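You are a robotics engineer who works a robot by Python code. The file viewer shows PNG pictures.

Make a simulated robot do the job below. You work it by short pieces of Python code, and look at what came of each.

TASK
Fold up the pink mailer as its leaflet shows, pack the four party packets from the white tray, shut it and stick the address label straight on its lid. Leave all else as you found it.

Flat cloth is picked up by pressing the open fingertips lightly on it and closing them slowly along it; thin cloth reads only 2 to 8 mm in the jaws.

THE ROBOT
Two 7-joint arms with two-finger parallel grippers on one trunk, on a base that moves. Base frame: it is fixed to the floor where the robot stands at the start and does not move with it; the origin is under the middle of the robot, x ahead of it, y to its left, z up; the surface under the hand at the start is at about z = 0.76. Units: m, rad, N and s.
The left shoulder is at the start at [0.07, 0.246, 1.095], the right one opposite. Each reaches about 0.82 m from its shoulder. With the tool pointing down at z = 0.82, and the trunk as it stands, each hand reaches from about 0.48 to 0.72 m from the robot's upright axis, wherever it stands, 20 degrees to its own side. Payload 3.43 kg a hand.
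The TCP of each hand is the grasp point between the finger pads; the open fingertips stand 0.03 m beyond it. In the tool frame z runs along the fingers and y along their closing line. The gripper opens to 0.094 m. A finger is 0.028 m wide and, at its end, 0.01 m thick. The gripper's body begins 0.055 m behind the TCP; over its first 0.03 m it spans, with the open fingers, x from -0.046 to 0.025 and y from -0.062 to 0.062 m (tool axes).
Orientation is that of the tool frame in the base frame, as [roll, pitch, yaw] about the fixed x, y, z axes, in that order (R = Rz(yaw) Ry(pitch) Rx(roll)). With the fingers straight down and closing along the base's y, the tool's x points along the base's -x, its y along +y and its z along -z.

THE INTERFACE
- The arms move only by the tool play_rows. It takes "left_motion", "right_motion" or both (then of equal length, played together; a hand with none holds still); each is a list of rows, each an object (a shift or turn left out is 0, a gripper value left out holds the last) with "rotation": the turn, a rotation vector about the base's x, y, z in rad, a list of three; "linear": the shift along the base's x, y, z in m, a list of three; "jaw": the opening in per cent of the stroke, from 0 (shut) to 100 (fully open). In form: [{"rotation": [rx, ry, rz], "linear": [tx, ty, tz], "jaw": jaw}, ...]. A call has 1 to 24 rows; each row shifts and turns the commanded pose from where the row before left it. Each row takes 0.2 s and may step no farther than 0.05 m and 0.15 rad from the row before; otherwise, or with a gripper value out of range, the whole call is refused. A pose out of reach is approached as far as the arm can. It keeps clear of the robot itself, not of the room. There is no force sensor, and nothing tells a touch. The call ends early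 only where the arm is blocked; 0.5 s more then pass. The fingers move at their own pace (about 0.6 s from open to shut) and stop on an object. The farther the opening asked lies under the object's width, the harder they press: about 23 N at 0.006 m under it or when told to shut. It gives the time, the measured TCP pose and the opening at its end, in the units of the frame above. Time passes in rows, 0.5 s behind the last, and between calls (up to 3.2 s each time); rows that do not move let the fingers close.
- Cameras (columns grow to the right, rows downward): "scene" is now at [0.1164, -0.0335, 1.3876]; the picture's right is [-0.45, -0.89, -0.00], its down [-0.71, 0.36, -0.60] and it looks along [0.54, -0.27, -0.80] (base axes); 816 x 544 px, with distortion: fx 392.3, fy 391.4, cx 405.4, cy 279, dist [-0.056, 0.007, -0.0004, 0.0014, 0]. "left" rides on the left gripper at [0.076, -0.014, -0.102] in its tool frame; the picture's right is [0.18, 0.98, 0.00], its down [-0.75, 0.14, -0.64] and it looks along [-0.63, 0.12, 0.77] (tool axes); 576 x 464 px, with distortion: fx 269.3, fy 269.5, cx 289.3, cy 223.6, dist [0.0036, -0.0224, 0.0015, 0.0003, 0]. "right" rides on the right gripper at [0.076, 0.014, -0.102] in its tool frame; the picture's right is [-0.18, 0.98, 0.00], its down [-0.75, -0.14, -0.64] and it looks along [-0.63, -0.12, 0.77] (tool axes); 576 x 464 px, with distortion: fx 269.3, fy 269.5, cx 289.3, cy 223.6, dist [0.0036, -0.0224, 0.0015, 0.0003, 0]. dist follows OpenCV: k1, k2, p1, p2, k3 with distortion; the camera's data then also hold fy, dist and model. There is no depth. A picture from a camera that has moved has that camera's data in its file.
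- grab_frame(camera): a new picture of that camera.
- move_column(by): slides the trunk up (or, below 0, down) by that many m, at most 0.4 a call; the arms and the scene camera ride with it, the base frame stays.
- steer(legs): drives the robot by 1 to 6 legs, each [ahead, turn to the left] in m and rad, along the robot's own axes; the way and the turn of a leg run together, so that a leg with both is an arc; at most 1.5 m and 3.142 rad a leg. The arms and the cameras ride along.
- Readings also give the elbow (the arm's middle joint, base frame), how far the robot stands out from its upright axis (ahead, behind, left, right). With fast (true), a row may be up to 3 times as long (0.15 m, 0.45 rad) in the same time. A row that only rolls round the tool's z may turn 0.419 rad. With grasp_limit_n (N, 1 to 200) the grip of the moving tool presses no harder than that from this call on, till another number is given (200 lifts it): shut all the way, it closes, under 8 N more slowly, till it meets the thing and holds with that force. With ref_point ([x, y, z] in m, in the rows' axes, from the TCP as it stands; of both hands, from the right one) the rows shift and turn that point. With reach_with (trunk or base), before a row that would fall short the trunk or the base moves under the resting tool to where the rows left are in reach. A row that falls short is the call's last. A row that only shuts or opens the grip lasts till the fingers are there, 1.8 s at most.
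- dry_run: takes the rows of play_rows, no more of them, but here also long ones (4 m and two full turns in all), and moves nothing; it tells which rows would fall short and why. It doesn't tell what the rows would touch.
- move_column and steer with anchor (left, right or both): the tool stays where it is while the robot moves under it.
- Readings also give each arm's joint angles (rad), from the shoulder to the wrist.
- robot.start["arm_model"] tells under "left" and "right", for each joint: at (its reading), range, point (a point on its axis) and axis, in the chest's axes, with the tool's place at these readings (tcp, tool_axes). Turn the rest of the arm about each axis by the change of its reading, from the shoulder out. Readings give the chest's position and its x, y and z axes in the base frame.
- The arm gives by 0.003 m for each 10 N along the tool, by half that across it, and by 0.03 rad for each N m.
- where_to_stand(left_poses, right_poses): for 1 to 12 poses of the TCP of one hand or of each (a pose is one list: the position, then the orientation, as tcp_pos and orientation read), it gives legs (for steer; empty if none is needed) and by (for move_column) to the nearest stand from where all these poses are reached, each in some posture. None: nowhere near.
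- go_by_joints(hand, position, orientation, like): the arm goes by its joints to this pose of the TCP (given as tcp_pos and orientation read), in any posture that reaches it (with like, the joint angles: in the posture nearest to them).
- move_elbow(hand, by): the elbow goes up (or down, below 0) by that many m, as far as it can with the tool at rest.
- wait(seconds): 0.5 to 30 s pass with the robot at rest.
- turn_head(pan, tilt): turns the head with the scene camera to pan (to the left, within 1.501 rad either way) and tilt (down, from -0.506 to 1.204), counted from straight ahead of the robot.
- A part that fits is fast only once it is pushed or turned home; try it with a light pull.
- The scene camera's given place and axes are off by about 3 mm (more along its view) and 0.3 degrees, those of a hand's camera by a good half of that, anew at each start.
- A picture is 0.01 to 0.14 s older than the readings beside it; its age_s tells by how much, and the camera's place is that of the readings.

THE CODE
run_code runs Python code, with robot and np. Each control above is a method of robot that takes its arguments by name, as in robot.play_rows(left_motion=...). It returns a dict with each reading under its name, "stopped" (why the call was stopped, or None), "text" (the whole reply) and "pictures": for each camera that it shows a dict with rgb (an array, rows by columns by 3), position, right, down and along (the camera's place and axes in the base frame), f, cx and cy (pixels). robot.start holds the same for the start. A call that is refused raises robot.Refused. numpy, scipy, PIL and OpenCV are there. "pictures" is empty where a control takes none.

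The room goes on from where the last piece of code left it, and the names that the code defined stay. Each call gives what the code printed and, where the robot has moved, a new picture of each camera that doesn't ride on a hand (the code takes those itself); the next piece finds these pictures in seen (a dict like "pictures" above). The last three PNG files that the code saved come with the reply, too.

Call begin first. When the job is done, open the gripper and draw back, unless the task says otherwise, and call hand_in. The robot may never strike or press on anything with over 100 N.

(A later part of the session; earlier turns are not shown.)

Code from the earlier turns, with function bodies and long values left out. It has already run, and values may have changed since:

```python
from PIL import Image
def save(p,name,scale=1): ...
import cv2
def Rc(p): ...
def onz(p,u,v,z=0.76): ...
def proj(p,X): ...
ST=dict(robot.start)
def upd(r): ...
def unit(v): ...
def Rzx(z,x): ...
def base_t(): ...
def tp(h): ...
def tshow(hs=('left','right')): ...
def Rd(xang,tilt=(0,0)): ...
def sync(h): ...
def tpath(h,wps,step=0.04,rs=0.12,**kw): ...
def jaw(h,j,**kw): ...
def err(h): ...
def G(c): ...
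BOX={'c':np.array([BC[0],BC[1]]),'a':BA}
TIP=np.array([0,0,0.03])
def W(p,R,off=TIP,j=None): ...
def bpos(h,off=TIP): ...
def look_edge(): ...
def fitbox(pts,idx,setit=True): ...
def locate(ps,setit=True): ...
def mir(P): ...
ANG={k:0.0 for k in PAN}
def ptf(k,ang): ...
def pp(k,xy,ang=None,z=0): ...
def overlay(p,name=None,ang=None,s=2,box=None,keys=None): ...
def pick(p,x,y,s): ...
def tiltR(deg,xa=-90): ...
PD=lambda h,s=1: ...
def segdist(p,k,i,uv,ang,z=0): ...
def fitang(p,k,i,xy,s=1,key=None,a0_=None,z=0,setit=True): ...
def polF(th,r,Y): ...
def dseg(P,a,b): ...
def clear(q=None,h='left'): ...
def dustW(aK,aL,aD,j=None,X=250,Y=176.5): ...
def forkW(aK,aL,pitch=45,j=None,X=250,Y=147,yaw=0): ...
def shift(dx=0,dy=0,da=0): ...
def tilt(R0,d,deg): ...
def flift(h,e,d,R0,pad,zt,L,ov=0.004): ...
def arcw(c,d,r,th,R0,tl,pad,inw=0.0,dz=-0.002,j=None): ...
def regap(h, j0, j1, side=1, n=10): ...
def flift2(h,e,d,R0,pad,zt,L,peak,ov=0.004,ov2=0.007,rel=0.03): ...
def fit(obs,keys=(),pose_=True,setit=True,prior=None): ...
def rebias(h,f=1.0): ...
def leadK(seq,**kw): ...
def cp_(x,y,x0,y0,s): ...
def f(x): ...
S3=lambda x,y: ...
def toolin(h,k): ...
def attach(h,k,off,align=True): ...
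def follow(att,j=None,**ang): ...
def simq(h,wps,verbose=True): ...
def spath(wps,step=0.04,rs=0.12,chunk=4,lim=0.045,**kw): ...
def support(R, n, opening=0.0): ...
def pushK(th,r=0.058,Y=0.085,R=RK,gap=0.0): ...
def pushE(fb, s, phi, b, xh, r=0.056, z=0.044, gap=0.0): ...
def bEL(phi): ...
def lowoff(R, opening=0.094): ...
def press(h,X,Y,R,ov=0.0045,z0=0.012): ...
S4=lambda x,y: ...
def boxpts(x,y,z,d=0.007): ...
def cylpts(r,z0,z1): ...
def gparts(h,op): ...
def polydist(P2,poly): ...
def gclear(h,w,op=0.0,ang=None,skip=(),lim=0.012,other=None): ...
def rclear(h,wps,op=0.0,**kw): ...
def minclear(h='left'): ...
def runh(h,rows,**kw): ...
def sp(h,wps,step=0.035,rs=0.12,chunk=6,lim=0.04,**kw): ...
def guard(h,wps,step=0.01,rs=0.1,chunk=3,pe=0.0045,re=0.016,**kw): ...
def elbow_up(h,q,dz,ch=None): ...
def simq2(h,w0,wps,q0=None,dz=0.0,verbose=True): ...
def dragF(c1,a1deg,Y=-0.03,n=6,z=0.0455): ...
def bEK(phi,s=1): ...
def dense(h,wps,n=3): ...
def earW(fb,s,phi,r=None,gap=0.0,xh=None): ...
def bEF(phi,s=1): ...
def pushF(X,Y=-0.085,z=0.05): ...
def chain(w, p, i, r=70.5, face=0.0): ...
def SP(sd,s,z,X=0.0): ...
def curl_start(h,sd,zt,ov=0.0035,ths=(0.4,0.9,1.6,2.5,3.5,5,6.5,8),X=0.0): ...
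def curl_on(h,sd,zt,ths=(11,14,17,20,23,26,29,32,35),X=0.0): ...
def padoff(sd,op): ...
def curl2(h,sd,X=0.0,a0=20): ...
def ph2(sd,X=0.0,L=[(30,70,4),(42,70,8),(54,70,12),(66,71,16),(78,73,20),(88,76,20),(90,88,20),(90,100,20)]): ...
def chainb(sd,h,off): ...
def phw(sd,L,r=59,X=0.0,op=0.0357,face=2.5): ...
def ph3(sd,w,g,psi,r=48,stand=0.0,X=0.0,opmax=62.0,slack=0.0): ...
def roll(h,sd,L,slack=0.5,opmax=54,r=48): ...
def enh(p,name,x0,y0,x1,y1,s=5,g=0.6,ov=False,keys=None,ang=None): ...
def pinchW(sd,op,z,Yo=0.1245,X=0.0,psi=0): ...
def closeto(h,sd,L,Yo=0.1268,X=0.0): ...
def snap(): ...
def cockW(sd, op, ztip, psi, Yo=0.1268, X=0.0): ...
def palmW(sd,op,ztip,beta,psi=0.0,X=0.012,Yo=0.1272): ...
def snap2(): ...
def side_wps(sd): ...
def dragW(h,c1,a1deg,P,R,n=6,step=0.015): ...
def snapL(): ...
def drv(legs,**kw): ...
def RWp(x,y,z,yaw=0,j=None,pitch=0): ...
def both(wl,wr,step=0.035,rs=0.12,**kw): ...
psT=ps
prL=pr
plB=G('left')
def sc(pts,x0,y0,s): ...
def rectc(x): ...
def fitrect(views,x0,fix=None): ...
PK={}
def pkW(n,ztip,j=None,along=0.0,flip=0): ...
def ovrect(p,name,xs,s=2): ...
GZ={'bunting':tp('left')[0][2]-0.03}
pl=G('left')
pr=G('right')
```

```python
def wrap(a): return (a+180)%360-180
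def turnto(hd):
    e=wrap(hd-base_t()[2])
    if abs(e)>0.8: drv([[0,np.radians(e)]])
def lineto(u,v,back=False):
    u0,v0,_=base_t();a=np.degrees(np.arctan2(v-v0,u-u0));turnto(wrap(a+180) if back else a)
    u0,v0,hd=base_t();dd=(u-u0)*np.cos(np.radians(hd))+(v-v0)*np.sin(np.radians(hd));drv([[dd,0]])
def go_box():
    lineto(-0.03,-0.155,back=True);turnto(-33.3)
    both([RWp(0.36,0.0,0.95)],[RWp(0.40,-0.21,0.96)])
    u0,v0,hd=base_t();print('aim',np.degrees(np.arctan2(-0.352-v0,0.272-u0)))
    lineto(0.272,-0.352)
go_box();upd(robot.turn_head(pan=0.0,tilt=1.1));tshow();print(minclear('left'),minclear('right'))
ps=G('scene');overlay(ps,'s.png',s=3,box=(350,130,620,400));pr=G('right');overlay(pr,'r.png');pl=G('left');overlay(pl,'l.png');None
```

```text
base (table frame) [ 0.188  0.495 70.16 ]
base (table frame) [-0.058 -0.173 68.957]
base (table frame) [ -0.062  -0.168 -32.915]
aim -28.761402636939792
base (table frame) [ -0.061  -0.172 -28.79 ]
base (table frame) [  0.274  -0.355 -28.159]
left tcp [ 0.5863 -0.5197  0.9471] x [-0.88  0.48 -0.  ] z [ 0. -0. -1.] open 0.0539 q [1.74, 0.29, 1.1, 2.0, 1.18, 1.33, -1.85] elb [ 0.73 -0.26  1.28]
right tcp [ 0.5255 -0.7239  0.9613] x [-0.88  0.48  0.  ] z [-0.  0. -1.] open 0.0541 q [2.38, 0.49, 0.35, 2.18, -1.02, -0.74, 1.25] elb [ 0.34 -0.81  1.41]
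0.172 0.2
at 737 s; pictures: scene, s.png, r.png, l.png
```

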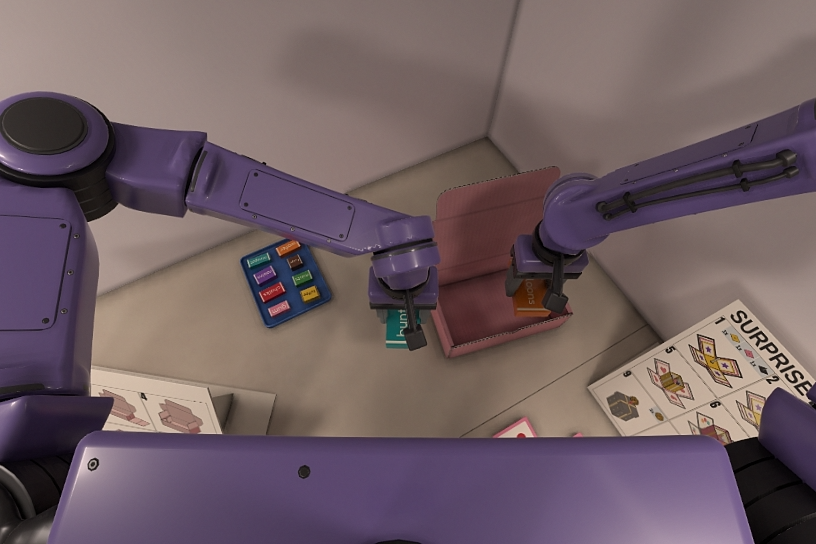

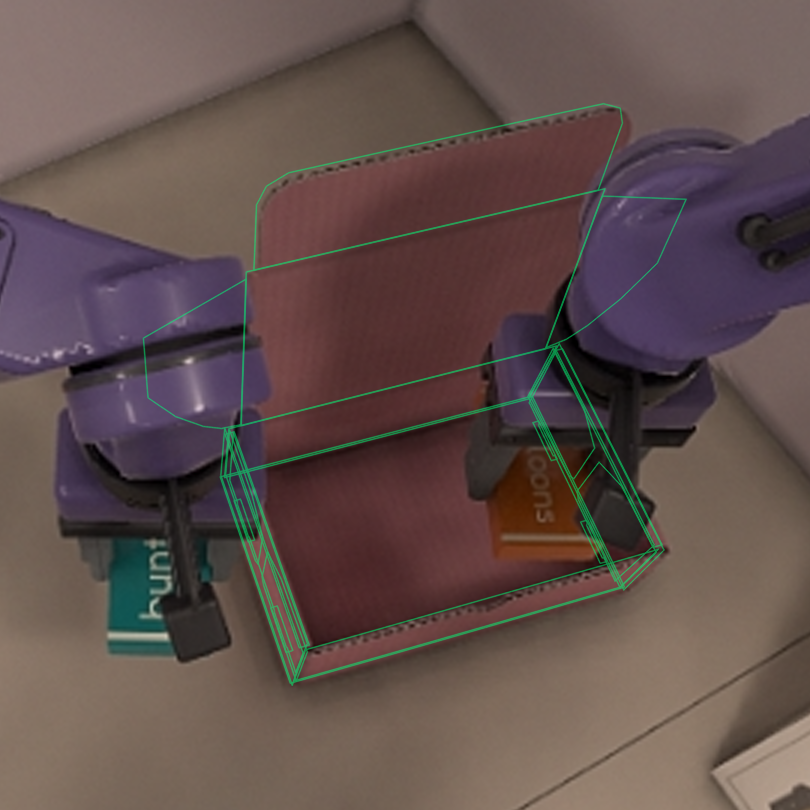

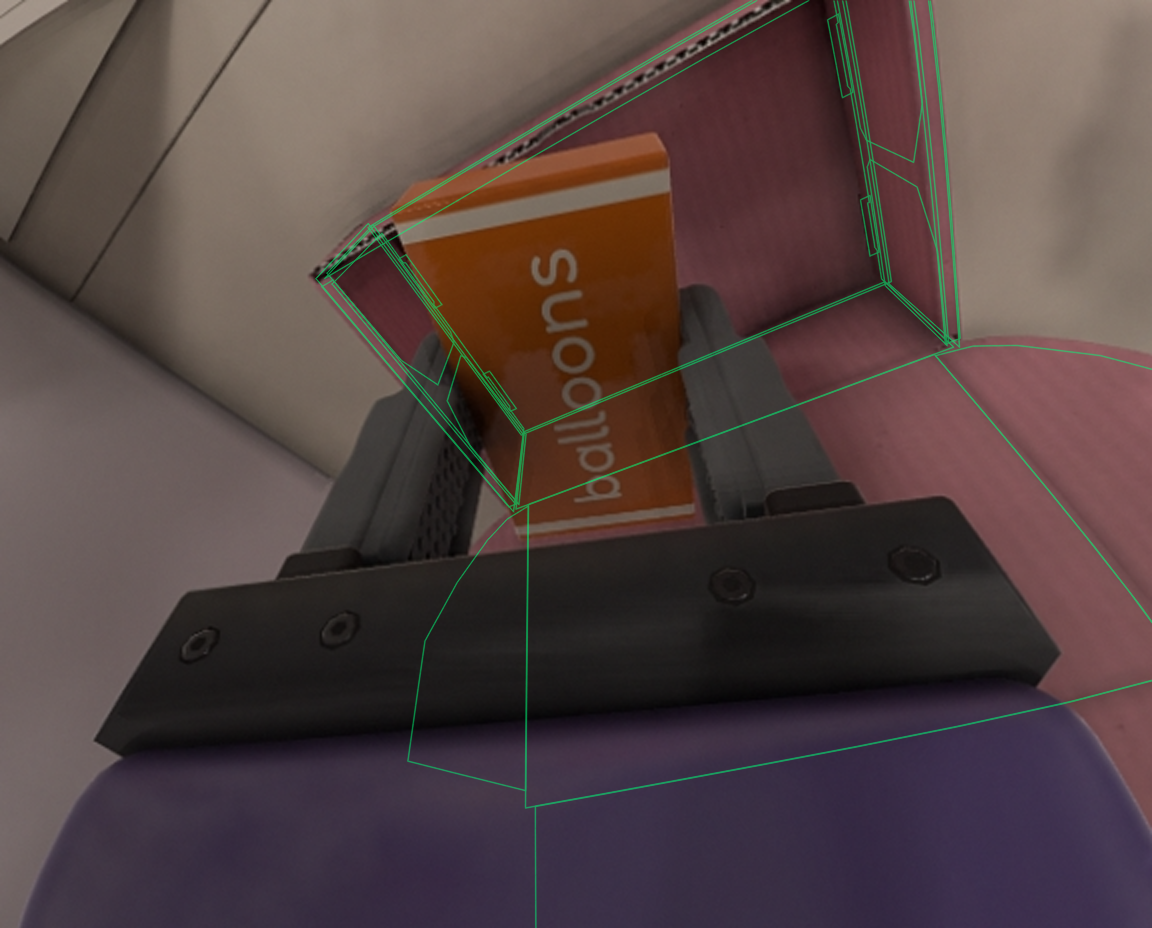

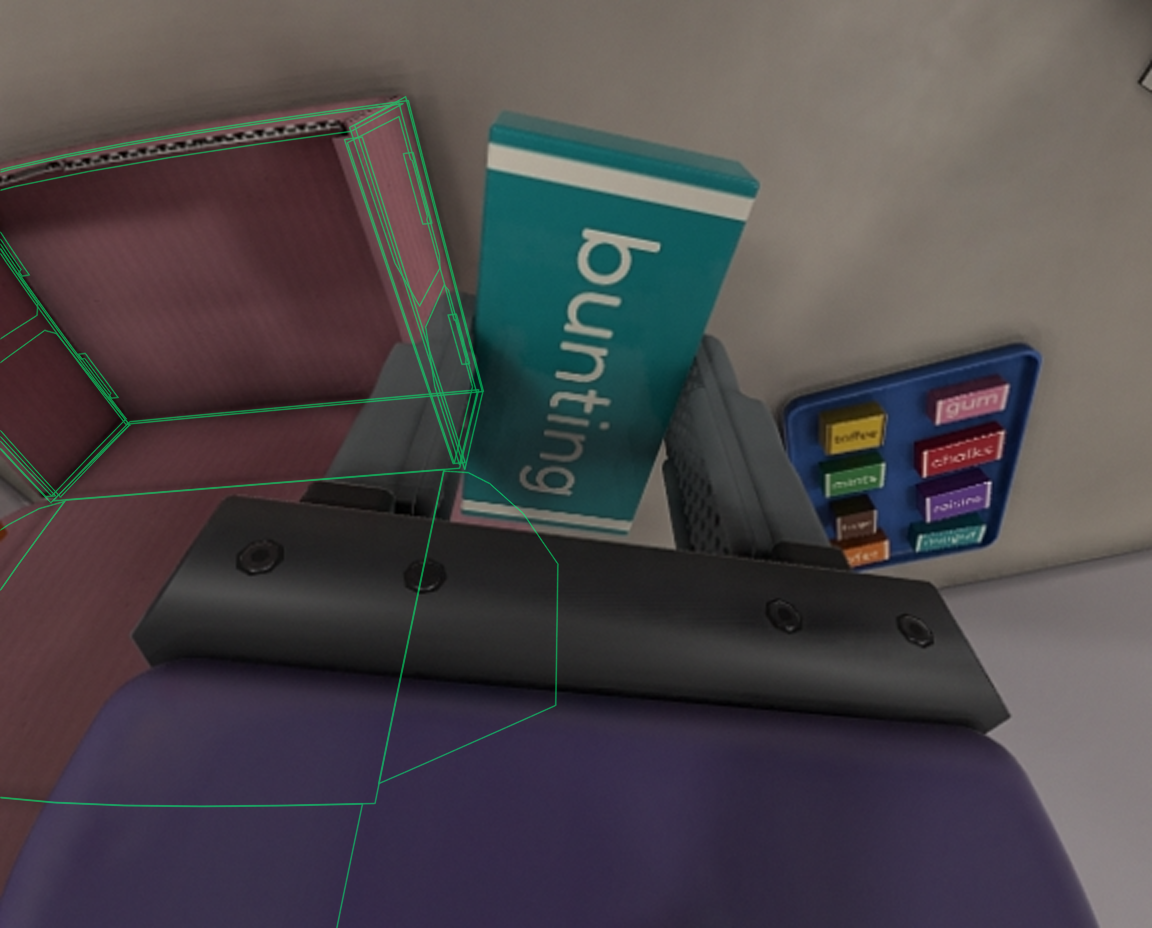

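```python
def place(h,X,Y,zt,opj,R=None):
    R=R or Rd(180)
    sp(h,[W([X-0.012,Y,0.11],R),W([X,Y,0.07],R),W([X,Y,zt+0.014],R)],step=0.025);rebias(h,0.5)
    tpath(h,[W([X,Y,zt+0.004],R),W([X,Y,zt-0.0005],R)],step=0.0035);print(h,err(h),bpos(h).round(4))
    jaw(h,opj,grasp_limit_n=200)
    tpath(h,[W([X,Y,zt+0.03],R)],step=0.012);sp(h,[W([X-0.02,Y,0.11],R)],step=0.03)
place('right',0.008,-0.040,0.003,66/0.94)
sp('right',[W([-0.04,-0.15,0.15],Rd(180))])
place('left',0.010,0.040,0.003,66/0.94)
pl=G('left');overlay(pl,'l.png')
sp('left',[RWp(0.36,0.0,0.95,j=100)]);sp('right',[RWp(0.40,-0.21,0.96,j=100)])
```

```text
right (array([ 0.0003, -0.0003,  0.0002]), array([-0.002,  0.003, -0.   ])) [ 0.0083 -0.0403  0.0027]
left (array([0.0008, 0.0001, 0.0006]), array([ 0.001,  0.001, -0.001])) [0.0108 0.0402 0.0031]
at 756 s; pictures: scene, l.png
```

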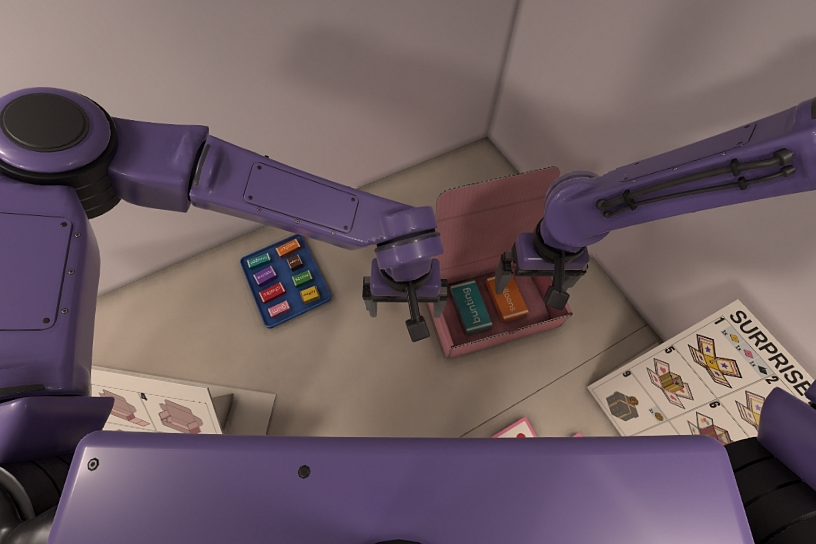

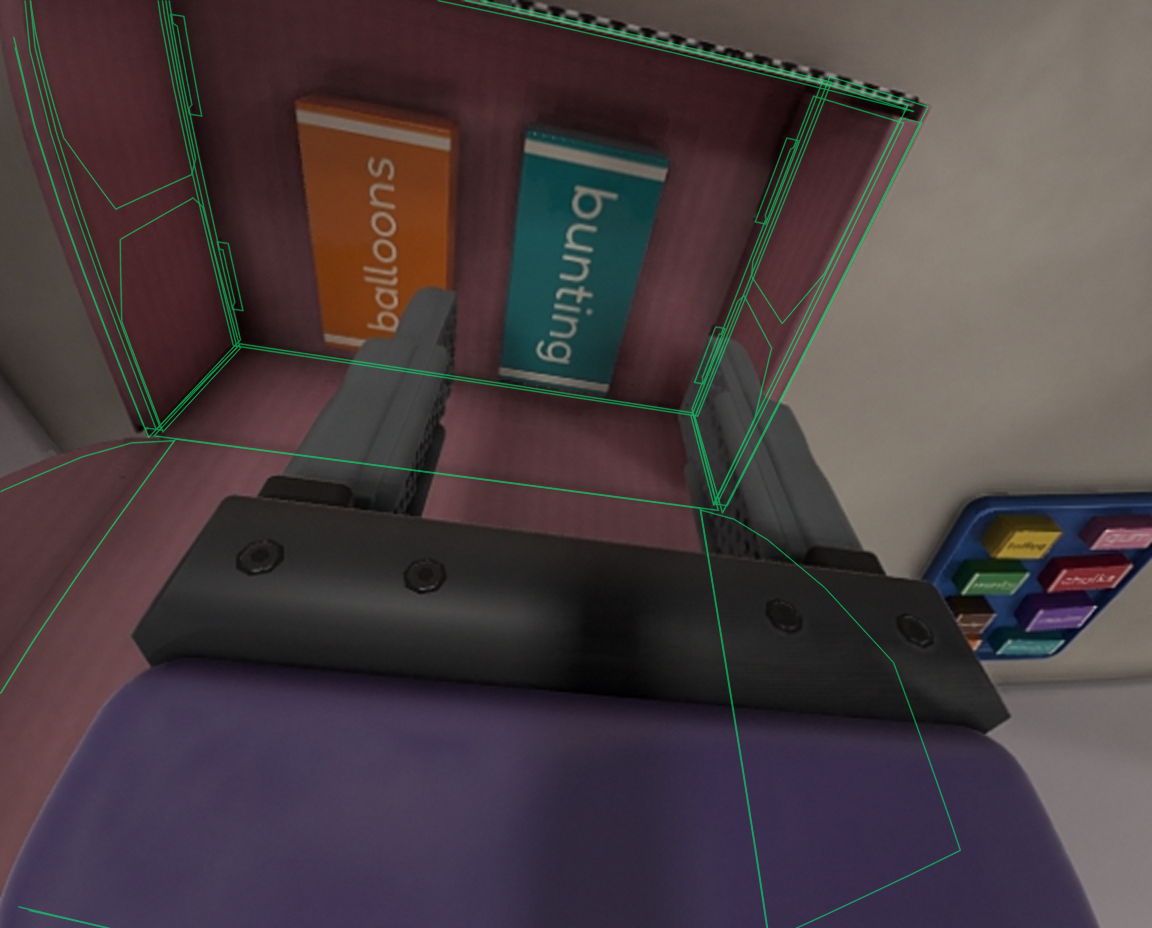

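```python
def go_tray(u=0.17,v=0.49):
    drv([[-0.35,0]])
    both([RWp(0.38,0.2,0.96)],[RWp(0.40,-0.2,0.96)])
    lineto(u,v);turnto(0)
go_tray();upd(robot.turn_head(pan=0.0,tilt=1.0));tshow()
sp('left',[pkW('confetti',0.90,j=66/0.94),pkW('confetti',0.805)]);pl=G('left');ovrect(pl,'l.png',[PK['confetti']]);print(err('left'))
```

```text
base (table frame) [ -0.033  -0.187 -27.93 ]
base (table frame) [-0.032 -0.19  71.822]
base (table frame) [ 0.198  0.48  71.134]
base (table frame) [ 0.196  0.485 -1.746]
left tcp [0.5735 0.6764 0.9606] x [-1.    0.02 -0.  ] z [ 0.  0. -1.] open 0.0939 q [2.03, 0.97, 0.78, 2.27, 1.14, 1.29, -2.28] elb [0.45 0.95 1.3 ]
right tcp [0.586  0.2748 0.9597] x [-1.    0.02  0.  ] z [-0. -0. -1.] open 0.0936 q [2.37, 0.46, 0.36, 2.18, -1.0, -0.73, 1.26] elb [0.46 0.11 1.41]
(array([-0.0016,  0.0016,  0.0024]), array([-0.002, -0.   , -0.003]))
at 776 s; pictures: scene, l.png
```

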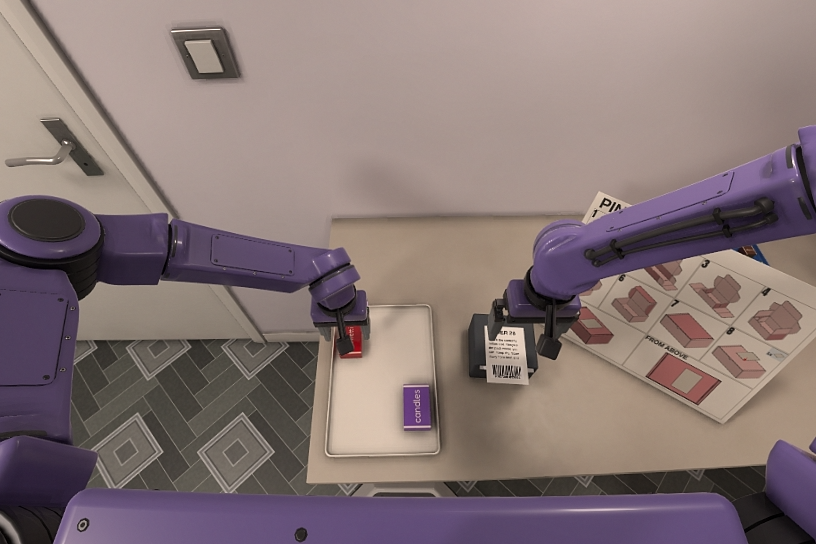

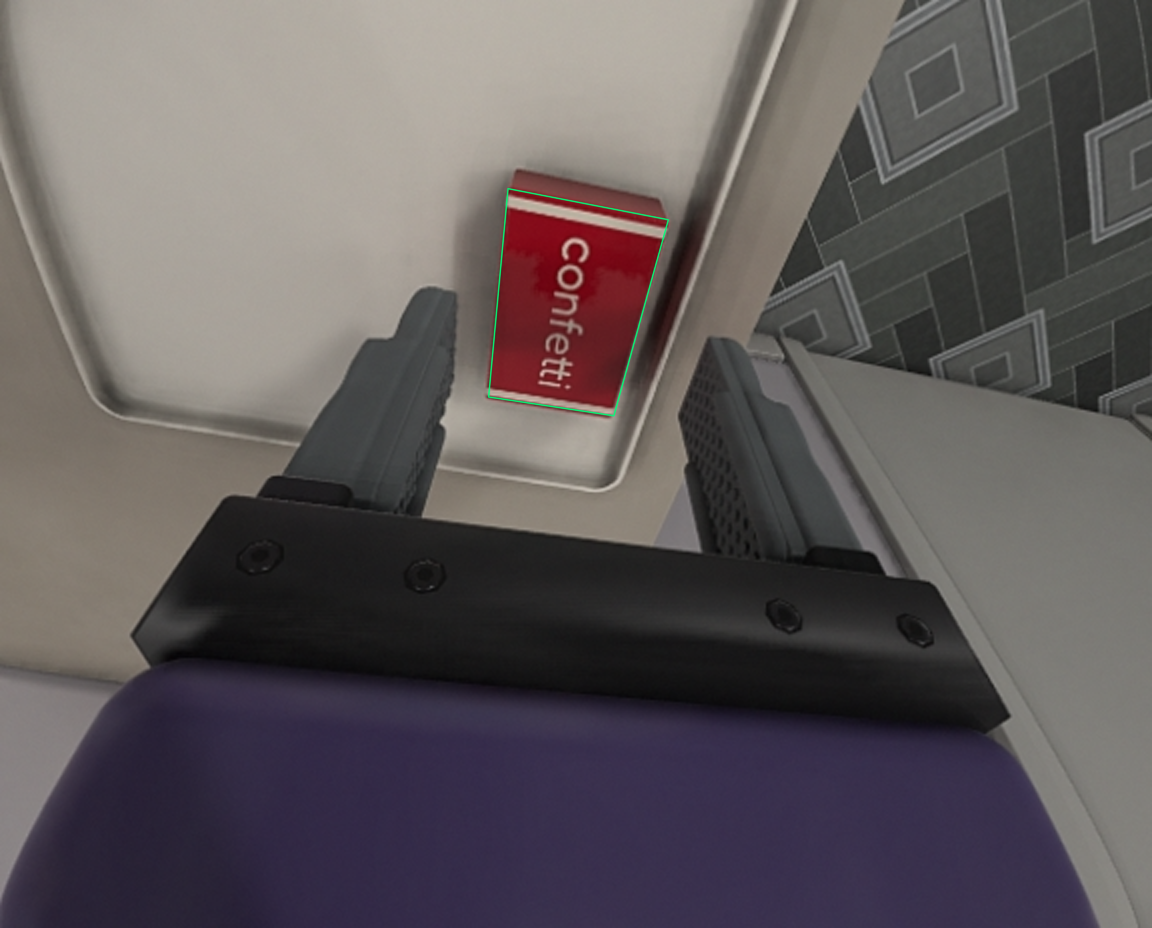

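```python
def lineplane(p,pts,vs):
    return [[float(onz(p,*q,z)[1].round(4)) for q in sc(pts,0,0,2)] for z in vs]
zs=[0.766,0.772,0.778]
print('left rim, low cam',lineplane(pl,[(748,130),(700,262),(650,392)],zs))
print('left rim, plB',lineplane(plB,[(755,55),(718,170),(680,290)],zs))
print('left rim, scene',[[float(onz(psT,*q,z)[1].round(4)) for q in sc([(112,160),(101,360),(84,600)],320,285,5)] for z in zs])
print('right rim, low cam',lineplane(pl,[(10,180),(50,290),(80,370)],zs))
print('right rim, right cam',lineplane(prL,[(830,60),(824,160),(817,260)],zs))
print('right rim, scene',[[float(onz(psT,*q,z)[1].round(4)) for q in sc([(598,150),(615,440),(635,720)],320,285,5)] for z in zs])
```

```text
left rim, low cam [[0.6211, 0.6212, 0.6202], [0.6193, 0.6194, 0.6184], [0.6175, 0.6175, 0.6166]]
left rim, plB [[0.622, 0.6218, 0.622], [0.6204, 0.6202, 0.6203], [0.6187, 0.6185, 0.6187]]
left rim, scene [[0.6222, 0.6204, 0.6201], [0.6212, 0.6194, 0.6191], [0.6202, 0.6183, 0.6181]]
right rim, low cam [[0.4052, 0.4057, 0.4051], [0.4108, 0.4113, 0.4108], [0.4164, 0.4169, 0.4164]]
right rim, right cam [[0.4099, 0.4103, 0.4106], [0.4078, 0.4081, 0.4084], [0.4056, 0.4059, 0.4062]]
right rim, scene [[0.4087, 0.4098, 0.4092], [0.4093, 0.4104, 0.4099], [0.4099, 0.411, 0.4105]]
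at 776 s; pictures: none, as the robot has not moved
```

```python
def nudge_pick(h,n,dv,op):
    w=PK[n][4];rebias(h,0.6)
    tpath(h,[pkW(n,0.785),pkW(n,0.7745)],step=0.007);print(err(h))
    p,R,_=pkW(n,0.7745);tpath(h,[(p+[0,np.sign(dv)*((op-w)/2+abs(dv)),0],R,None)],step=0.005)
    PK[n]=PK[n].copy();PK[n][1]+=dv
    tpath(h,[pkW(n,0.7745),pkW(n,0.7655)],step=0.005);print(err(h))
    jaw(h,0,grasp_limit_n=12);print(ST[h+'_opening'],err(h));GZ[n]=tp(h)[0][2]-0.03
    tpath(h,[pkW(n,0.785)],step=0.007)
nudge_pick('left','confetti',-0.017,0.066)
sp('left',[pkW('confetti',0.90),RWp(0.38,0.2,0.96)],step=0.03);pl=G('left');save(pl,'l.png',1)
simq('right',[pkW('candles',0.92),pkW('candles',0.766)])
sp('right',[pkW('candles',0.92,j=70/0.94),pkW('candles',0.805)]);pr=G('right');ovrect(pr,'r.png',[PK['candles']]);print(err('right'))
```

```text
(array([ 0.0003, -0.0009, -0.0005]), array([-0.002, -0.   , -0.003]))
(array([ 0.0003, -0.0003, -0.0021]), array([ 0.001,  0.   , -0.003]))
0.0442 (array([ 0.0006, -0.0006, -0.0021]), array([ 0.001,  0.001, -0.003]))
[0.505 0.45  0.95 ] [ 2.33 -0.08  0.73  2.18 -0.94 -0.6   1.76] e 0.0 clr 0.336 wrist [0.51, 0.45, 1.14] elb [0.48, 0.27, 1.42]
[0.505 0.45  0.796] [ 1.91 -0.38  0.44  1.89 -1.44 -0.34  2.09] e 0.0001 clr 0.271 wrist [0.51, 0.45, 0.99] elb [0.52, 0.35, 1.31]
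(array([-0.0019, -0.0039, -0.0001]), array([ 0.001,  0.001, -0.002]))
at 790 s; pictures: scene, l.png, r.png
```

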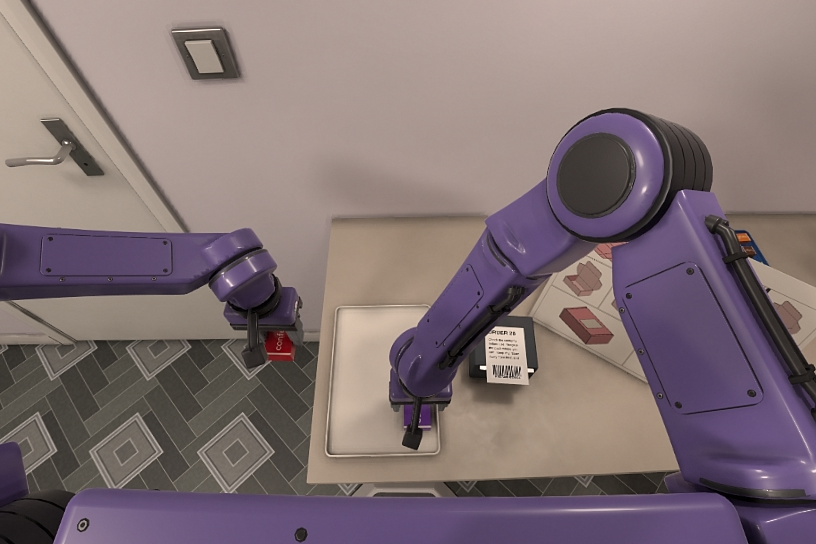

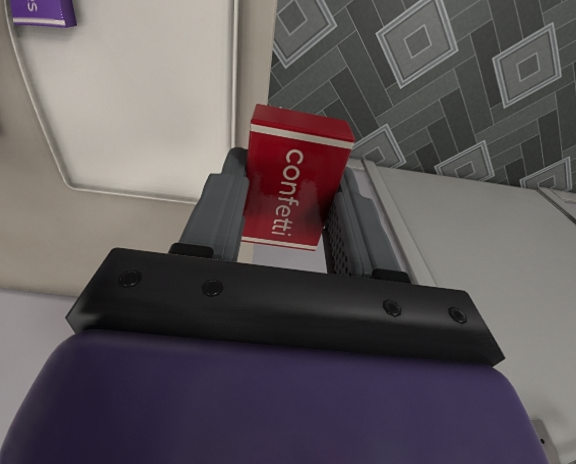

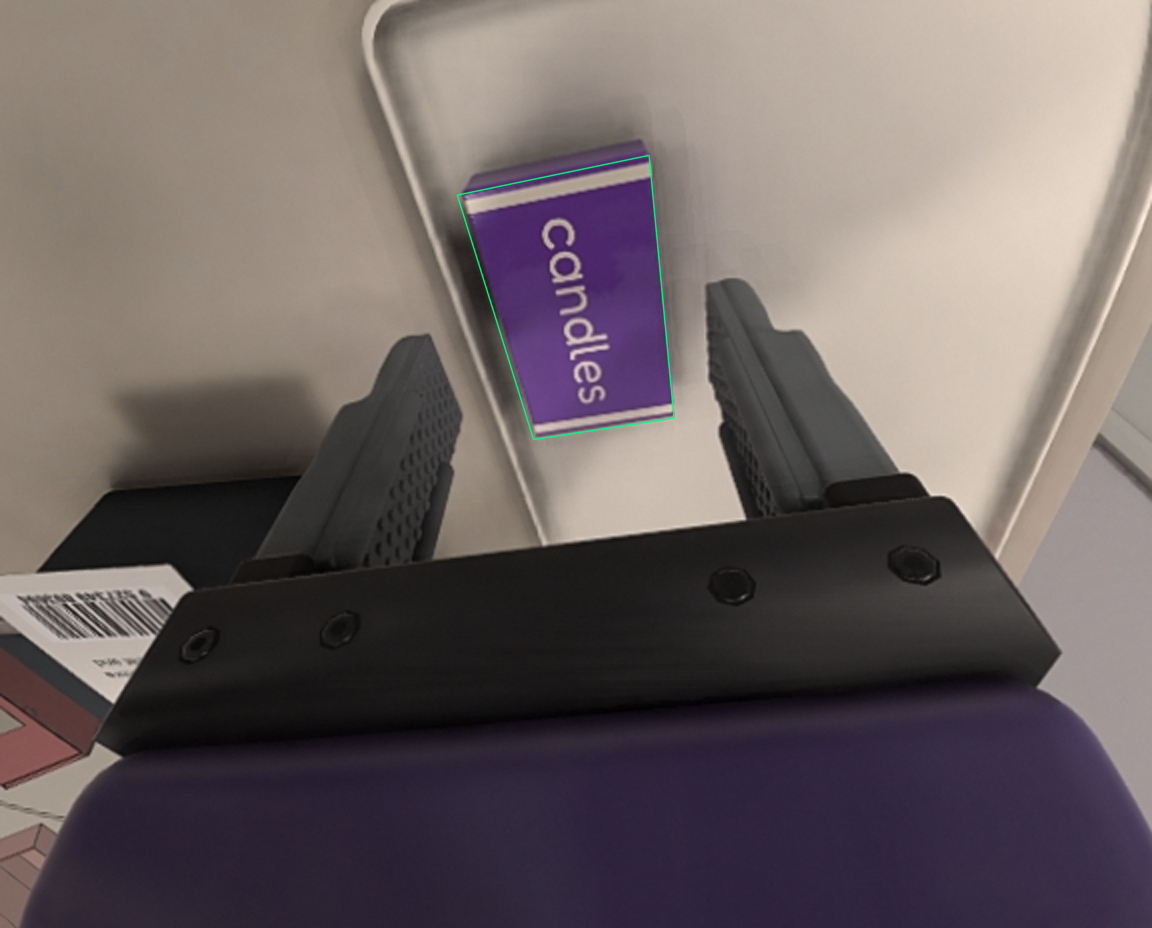

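```python
nudge_pick('right','candles',0.018,0.070)
sp('right',[pkW('candles',0.92),RWp(0.40,-0.2,0.96)],step=0.03);print(ST['right_opening'],ST['left_opening'],GZ)
ps=G('scene');save(ps,'s.png',1)
assert ST['right_opening']>0.04 and ST['left_opening']>0.04
go_box();upd(robot.turn_head(pan=0.0,tilt=1.1));tshow();print(minclear('left'),minclear('right'))
pr=G('right');overlay(pr,'r.png');None
```

```text
(array([-0.0008,  0.0006,  0.    ]), array([ 0.001, -0.001, -0.   ]))
(array([-0.    ,  0.0007,  0.0009]), array([ 0.001, -0.001, -0.002]))
0.0489 (array([-0.0004,  0.0016,  0.0012]), array([-0.001, -0.001, -0.002]))
0.0489 0.044 {'bunting': np.float64(0.7655999999999998), 'balloons': np.float64(0.7656999999999998), 'confetti': np.float64(0.7633999999999999), 'candles': np.float64(0.7666999999999998)}
base (table frame) [ 0.195  0.482 71.249]
base (table frame) [-0.024 -0.167 71.822]
base (table frame) [ -0.019  -0.166 -34.004]
aim -32.569337674378424
base (table frame) [ -0.024  -0.165 -32.743]
base (table frame) [  0.278  -0.359 -32.8  ]
left tcp [ 0.5869 -0.5549  0.9488] x [-0.84  0.54 -0.  ] z [ 0. -0. -1.] open 0.044 q [1.78, 0.28, 1.08, 1.97, 1.24, 1.29, -1.87] elb [ 0.74 -0.3   1.29]
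right tcp [ 0.5069 -0.749   0.9599] x [-0.84  0.54  0.  ] z [-0.  0. -1.] open 0.0489 q [2.25, 0.69, 0.51, 2.16, -1.13, -0.97, 1.38] elb [ 0.28 -0.86  1.37]
0.172 0.17
at 819 s; pictures: scene, s.png, r.png
```

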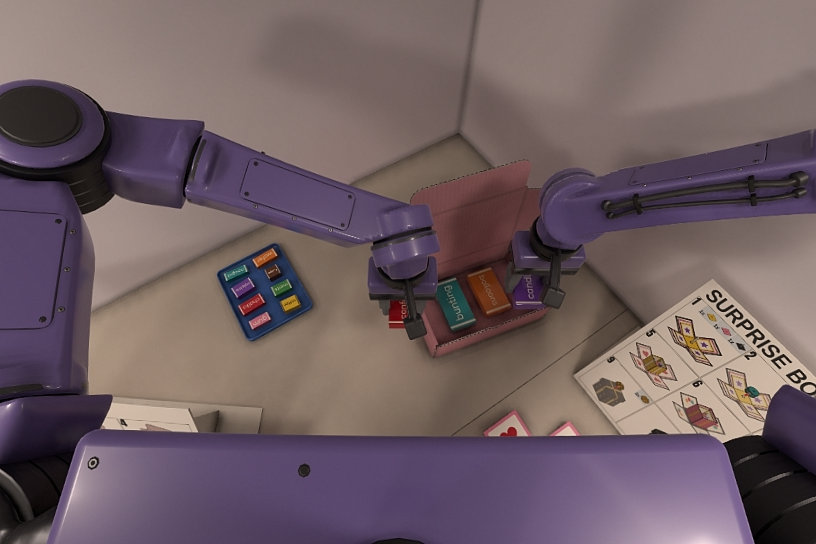

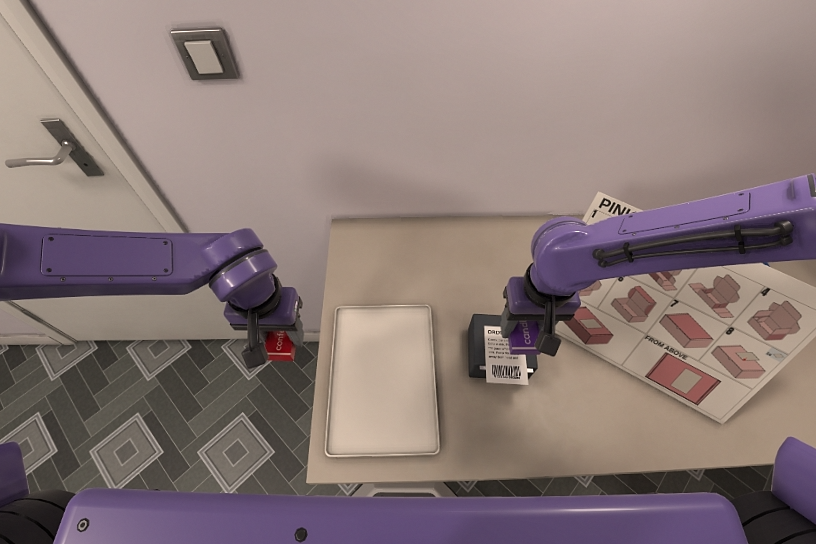

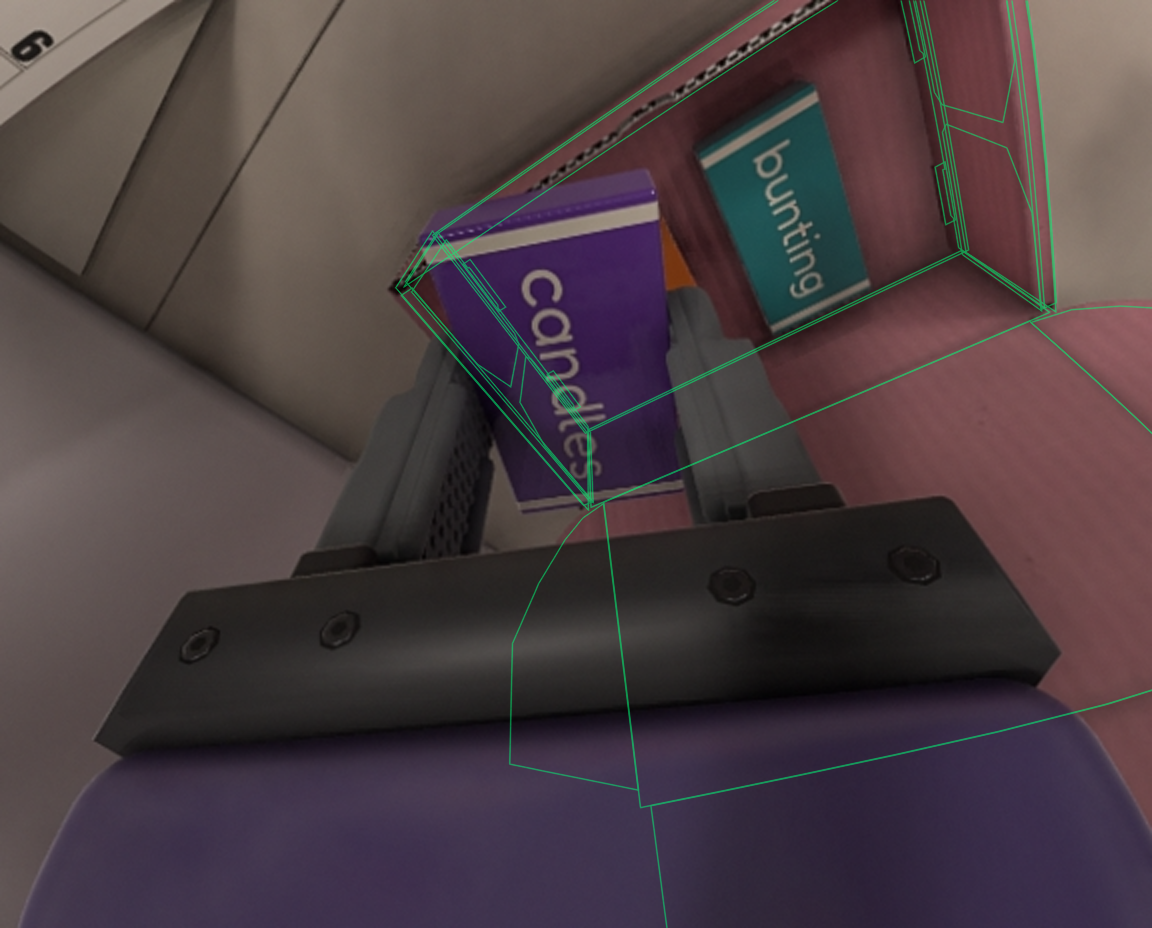

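```python
upd(robot.move_elbow(hand='right',by=0.06));sync('right');tshow(['right'])
place('right',0.012,-0.040,0.0205,62/0.94)
sp('right',[W([-0.04,-0.15,0.15],Rd(180))])
place('left',0.012,0.040,0.0170,58/0.94)
pl=G('left');overlay(pl,'l.png');tshow()
sp('left',[W([-0.06,0.12,0.15],Rd(180),j=100)])
```

```text
right tcp [ 0.5073 -0.7487  0.9599] x [-0.84  0.54  0.  ] z [-0. -0. -1.] open 0.0489 q [2.4, 0.38, 0.3, 2.16, -0.9, -0.64, 1.14] elb [ 0.32 -0.8   1.43]
right (array([-0.0002,  0.0009,  0.0026]), array([-0.002, -0.001, -0.001])) [ 0.0117 -0.0392  0.0226]
left (array([0.0012, 0.0003, 0.0016]), array([ 0.001, -0.002, -0.004])) [0.0132 0.0406 0.0181]
left tcp [ 0.5737 -0.6783  0.9022] x [-0.98  0.21 -0.  ] z [ 0.  0. -1.] open 0.0581 q [1.57, -0.1, 1.12, 1.38, 1.29, 1.33, -1.7] elb [ 0.68 -0.39  1.23]
right tcp [ 0.5027 -0.8551  0.9404] x [-0.98  0.21 -0.  ] z [ 0.  0. -1.] open 0.062 q [2.29, 0.67, 0.27, 1.94, -0.94, -0.82, 0.55] elb [ 0.27 -0.85  1.37]
at 836 s; pictures: scene, l.png
```

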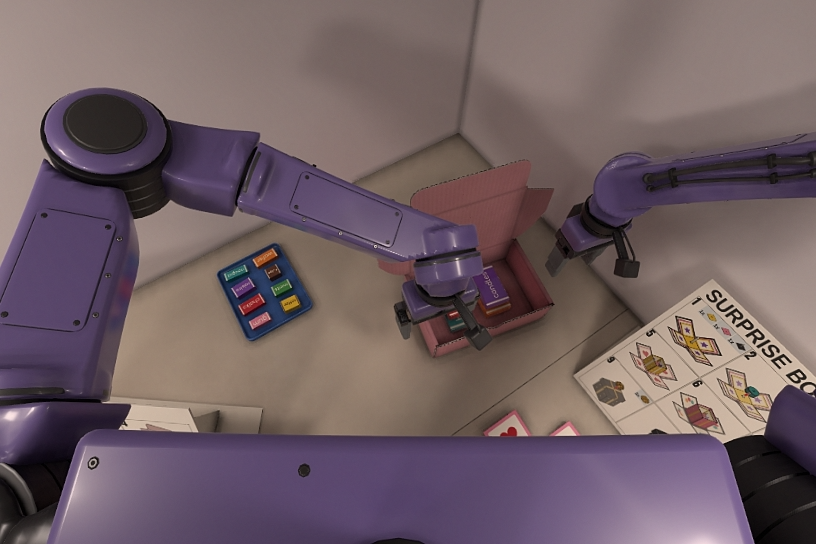

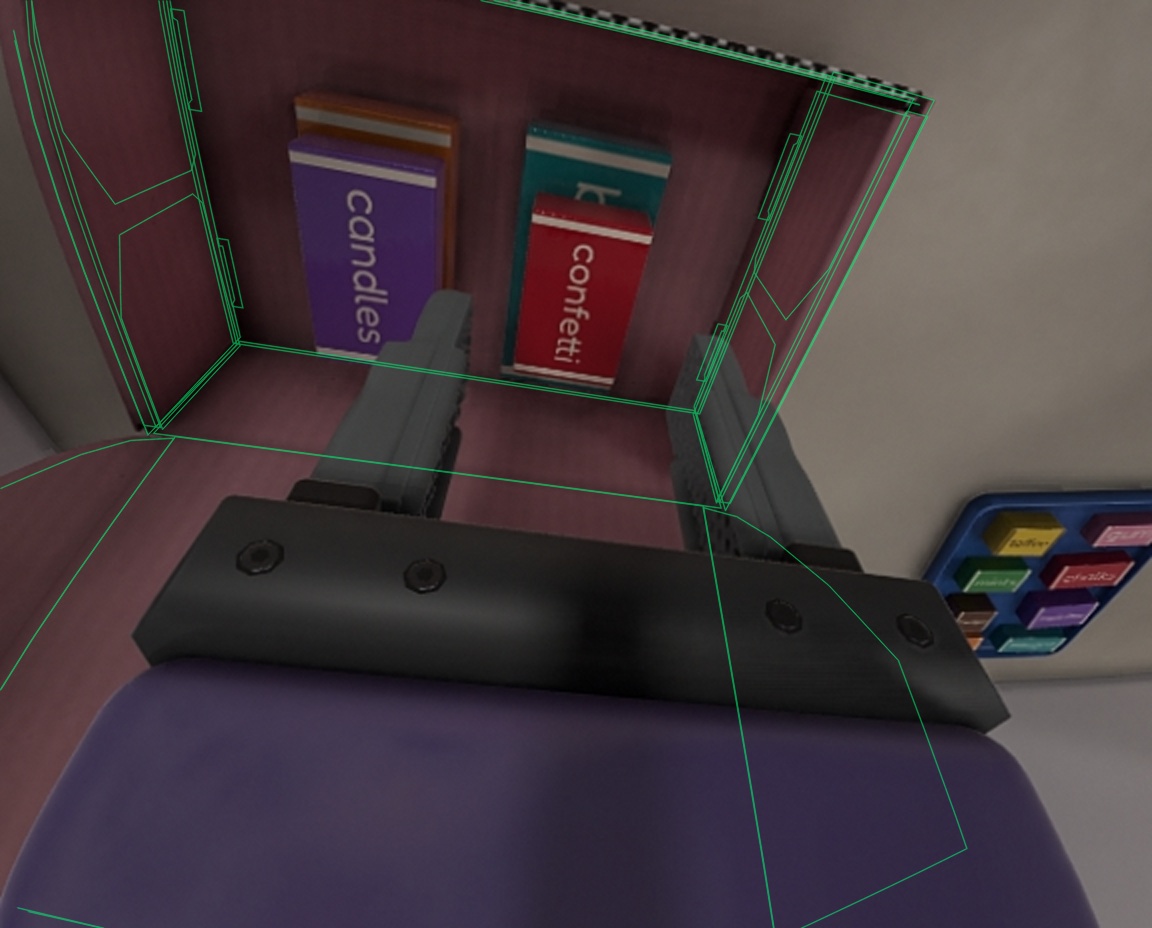

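```python
print([(j['at'],j['range']) for j in robot.start['arm_model']['left']['joints']] if 'joints' in robot.start['arm_model']['left'] else robot.start['arm_model']['left'].keys())
def dustW(sd,de,ang=None,r=0.048,L=250,stand=0.0):
    A={**ANG,**(ang or {})};k='dL' if sd>0 else 'dR';A[k]=de
    R,t=ptf(k,A);P=R@np.array([L/1000,sd*(0.1115+r),-0.002])+t;n=-R[:,2]
    lx=np.interp(de,[0,90,148],[0.14,-0.1,-0.36]);z=unit(np.array([-lx,-0.35*sd,-1.]))
    Rt=Rzx(z,[-1,0,0]);c=support(Rt,-n);h=Rt.apply(c-TIP)@(-n)
    return W(P+n*(h+0.0015+stand),Rt)
def holdW(Y,ang=None,depth=0.035):
    A={**ANG,**(ang or {})};R,t=ptf('tuck',A);P=R@np.array([0.374-depth,Y,-0.001])+t
    return W(P,Rzx(-R[:,0],[0,-1,0]))
c0,a00=BOX['c'].copy(),BOX['a']
BOX['c']=np.array([0.56,-0.625]);BOX['a']=np.radians(-12)
for sd,h,o in [(1,'left','right'),(-1,'right','left')]:
    print('holder',o);hw=holdW(-sd*0.05);simq(o,[W([-0.04,-sd*0.1,0.32],Rd(-90)),holdW(-sd*0.05,depth=-0.02),hw])
    print('pusher',h);wps=[W([0.0,sd*0.2,0.25],Rd(180)),dustW(sd,0,L=320,stand=0.012)]+[dustW(sd,de) for de in (0,30,60,90,120,145)];simq(h,wps)
    for de in (0,30,60,90,120,145):
        k='dL' if sd>0 else 'dR';print(de,gclear(h,dustW(sd,de),0,ang={k:de},skip=(k,),other=(hw,0.006),lim=0.02))
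BOX['c'],BOX['a']=c0,a00
```

```text
dict_keys(['at', 'range', 'point', 'axis', 'slides', 'tcp', 'tool_axes'])
holder right
[ 0.5   -0.714  1.113] [ 2.59  0.81  0.71  2.27 -0.66 -1.4  -0.48] e 0.0 clr 0.249 wrist [0.5, -0.71, 1.3] elb [0.21, -0.84, 1.42]
[ 0.661 -0.698  1.104] [ 2.2   0.28  0.88  1.54 -0.38 -1.55 -0.6 ] e 0.0 clr 0.323 wrist [0.68, -0.7, 1.29] elb [0.38, -0.78, 1.4]
[ 0.654 -0.696  1.05 ] [ 2.12  0.28  0.85  1.58 -0.5  -1.41 -0.61] e 0.0 clr 0.311 wrist [0.68, -0.7, 1.24] elb [0.38, -0.79, 1.38]
pusher left
[ 0.602 -0.429  1.043] [ 2.07  0.78  1.08  2.44  1.29  1.45 -1.65] e 0.0 clr 0.15 wrist [0.6, -0.43, 1.23] elb [0.74, -0.14, 1.34]
[ 0.725 -0.487  1.026] [ 1.87  0.94  1.11  2.03  1.53  1.18 -2.17] e 0.0 clr 0.176 wrist [0.76, -0.43, 1.2] elb [0.75, -0.11, 1.29]
[ 0.705 -0.483  0.958] [ 1.74  0.91  1.05  2.05  1.42  1.01 -2.05] e 0.0 clr 0.166 wrist [0.74, -0.43, 1.14] elb [0.75, -0.12, 1.26]
[ 0.68  -0.475  0.961] [ 1.78  0.94  1.01  2.19  1.24  0.98 -1.84] e 0.0 clr 0.169 wrist [0.7, -0.42, 1.14] elb [0.75, -0.11, 1.27]
[ 0.651 -0.481  0.964] [ 1.79  0.88  1.    2.29  1.04  1.   -1.58] e 0.0 clr 0.166 wrist [0.66, -0.42, 1.14] elb [0.75, -0.12, 1.28]
[ 0.629 -0.504  0.966] [ 1.78  0.75  1.03  2.31  0.87  1.05 -1.37] e 0.0 clr 0.17 wrist [0.62, -0.44, 1.14] elb [0.76, -0.16, 1.28]
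[ 0.62  -0.525  0.965] [ 1.77  0.61  1.03  2.3   0.68  1.16 -1.17] e 0.0 clr 0.17 wrist [0.59, -0.46, 1.14] elb [0.76, -0.2, 1.28]
[ 0.621 -0.545  0.963] [ 1.77  0.5   1.03  2.26  0.56  1.24 -1.08] e 0.0 clr 0.17 wrist [0.58, -0.47, 1.13] elb [0.76, -0.23, 1.28]
0 {}
30 {}
60 {}
90 {}
120 {}
145 {}
holder left
[ 0.542 -0.519  1.113] [ 1.92  0.43  1.48  2.19  1.33  1.73 -0.02] e 0.0002 clr 0.181 wrist [0.54, -0.52, 1.3] elb [0.74, -0.25, 1.34]
[ 0.682 -0.6    1.104] [ 1.86  0.37  1.37  1.6   1.41  1.77 -0.58] e 0.0 clr 0.178 wrist [0.7, -0.6, 1.29] elb [0.74, -0.27, 1.32]
[ 0.675 -0.598  1.05 ] [ 1.76  0.37  1.33  1.64  1.36  1.67 -0.5 ] e 0.0 clr 0.171 wrist [0.7, -0.6, 1.24] elb [0.75, -0.28, 1.29]
pusher right
[ 0.518 -0.821  1.043] [ 2.55  0.65  0.33  2.03 -0.7  -1.06  0.61] e 0.0 clr 0.165 wrist [0.52, -0.82, 1.23] elb [0.24, -0.83, 1.43]
[ 0.655 -0.818  1.026] [ 1.99  0.44  0.69  1.25 -0.14 -1.46  0.37] e 0.0 clr 0.259 wrist [0.67, -0.88, 1.2] elb [0.36, -0.83, 1.34]
[ 0.635 -0.814  0.958] [ 1.9   0.47  0.66  1.31 -0.24 -1.29  0.29] e 0.0 clr 0.219 wrist [0.65, -0.88, 1.14] elb [0.36, -0.84, 1.31]
[ 0.608 -0.811  0.961] [ 1.99  0.58  0.61  1.51 -0.35 -1.12  0.28] e 0.0 clr 0.204 wrist [0.61, -0.87, 1.14] elb [0.33, -0.85, 1.33]
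[ 0.584 -0.794  0.964] [ 2.1   0.66  0.55  1.72 -0.48 -0.94  0.3 ] e 0.0 clr 0.19 wrist [0.57, -0.85, 1.14] elb [0.3, -0.86, 1.34]
[ 0.574 -0.764  0.966] [ 2.18  0.68  0.5   1.89 -0.61 -0.75  0.36] e 0.0 clr 0.197 wrist [0.54, -0.82, 1.14] elb [0.29, -0.86, 1.36]
[ 0.574 -0.741  0.965] [ 2.24  0.64  0.43  2.03 -0.77 -0.5   0.43] e 0.0 clr 0.197 wrist [0.52, -0.79, 1.14] elb [0.29, -0.85, 1.37]
[ 0.583 -0.723  0.963] [ 2.28  0.54  0.37  2.09 -0.9  -0.26  0.5 ] e 0.0 clr 0.204 wrist [0.51, -0.77, 1.13] elb [0.31, -0.83, 1.39]
0 {}
30 {}
60 {}
90 {}
120 {}
145 {}
at 836 s; pictures: none, as the robot has not moved
```

```python
print(np.round(robot.start['arm_model']['left']['range'],2).tolist(),np.round(robot.start['arm_model']['right']['range'],2).tolist())
sp('left',[W([-0.04,0.26,0.20],Rd(180),j=0)])
sp('right',[W([-0.02,-0.122,0.11],Rd(180),j=45),W([-0.015,-0.122,0.035],Rd(180))],step=0.02)
pr=G('right');overlay(pr,'r0.png')
jaw('right',0,grasp_limit_n=14);print(ST['right_opening'],err('right'))
dragW('right',(0.56,-0.625),-12,[-0.015,-0.122,0.0355],Rd(180),n=10,step=0.012)
print(err('right'));jaw('right',45,grasp_limit_n=200)
sp('right',[W([-0.015,-0.122,0.11],Rd(180)),W([-0.05,-0.10,0.2],Rd(-135)),W([-0.04,-0.08,0.32],Rd(-90)),holdW(-0.05,depth=-0.03)],step=0.03)
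ps={c:G(c) for c in ['scene','left','right']};tshow()
overlay(ps['left'],'l.png'); overlay(ps['right'],'r.png');None
```

```text
[[-1.15, 2.97], [-0.4, 2.57], [-2.57, 2.57], [0.03, 2.51], [-2.86, 2.86], [-2.86, 2.86], [-3.0, 3.0]] [[-1.15, 2.97], [-0.4, 2.57], [-2.57, 2.57], [0.03, 2.51], [-2.86, 2.86], [-2.86, 2.86], [-3.0, 3.0]]
0.0137 (array([ 0.0012,  0.0005, -0.0009]), array([ 0.001,  0.001, -0.   ]))
(array([-0.0005, -0.0002,  0.0001]), array([-0.002, -0.001, -0.004]))
left tcp [ 0.5881 -0.4539  0.992 ] x [-0.98  0.21  0.  ] z [-0. -0. -1.] open 0.0 q [1.94, 0.62, 1.04, 2.36, 1.18, 1.36, -1.5] elb [ 0.76 -0.2   1.32]
right tcp [ 0.6615 -0.7004  1.1162] x [-0.21 -0.98 -0.  ] z [-0.12  0.03 -0.99] open 0.0427 q [2.22, 0.29, 0.89, 1.52, -0.35, -1.58, -0.6] elb [ 0.37 -0.78  1.4 ]
at 853 s; pictures: scene, r0.png, l.png, r.png
```

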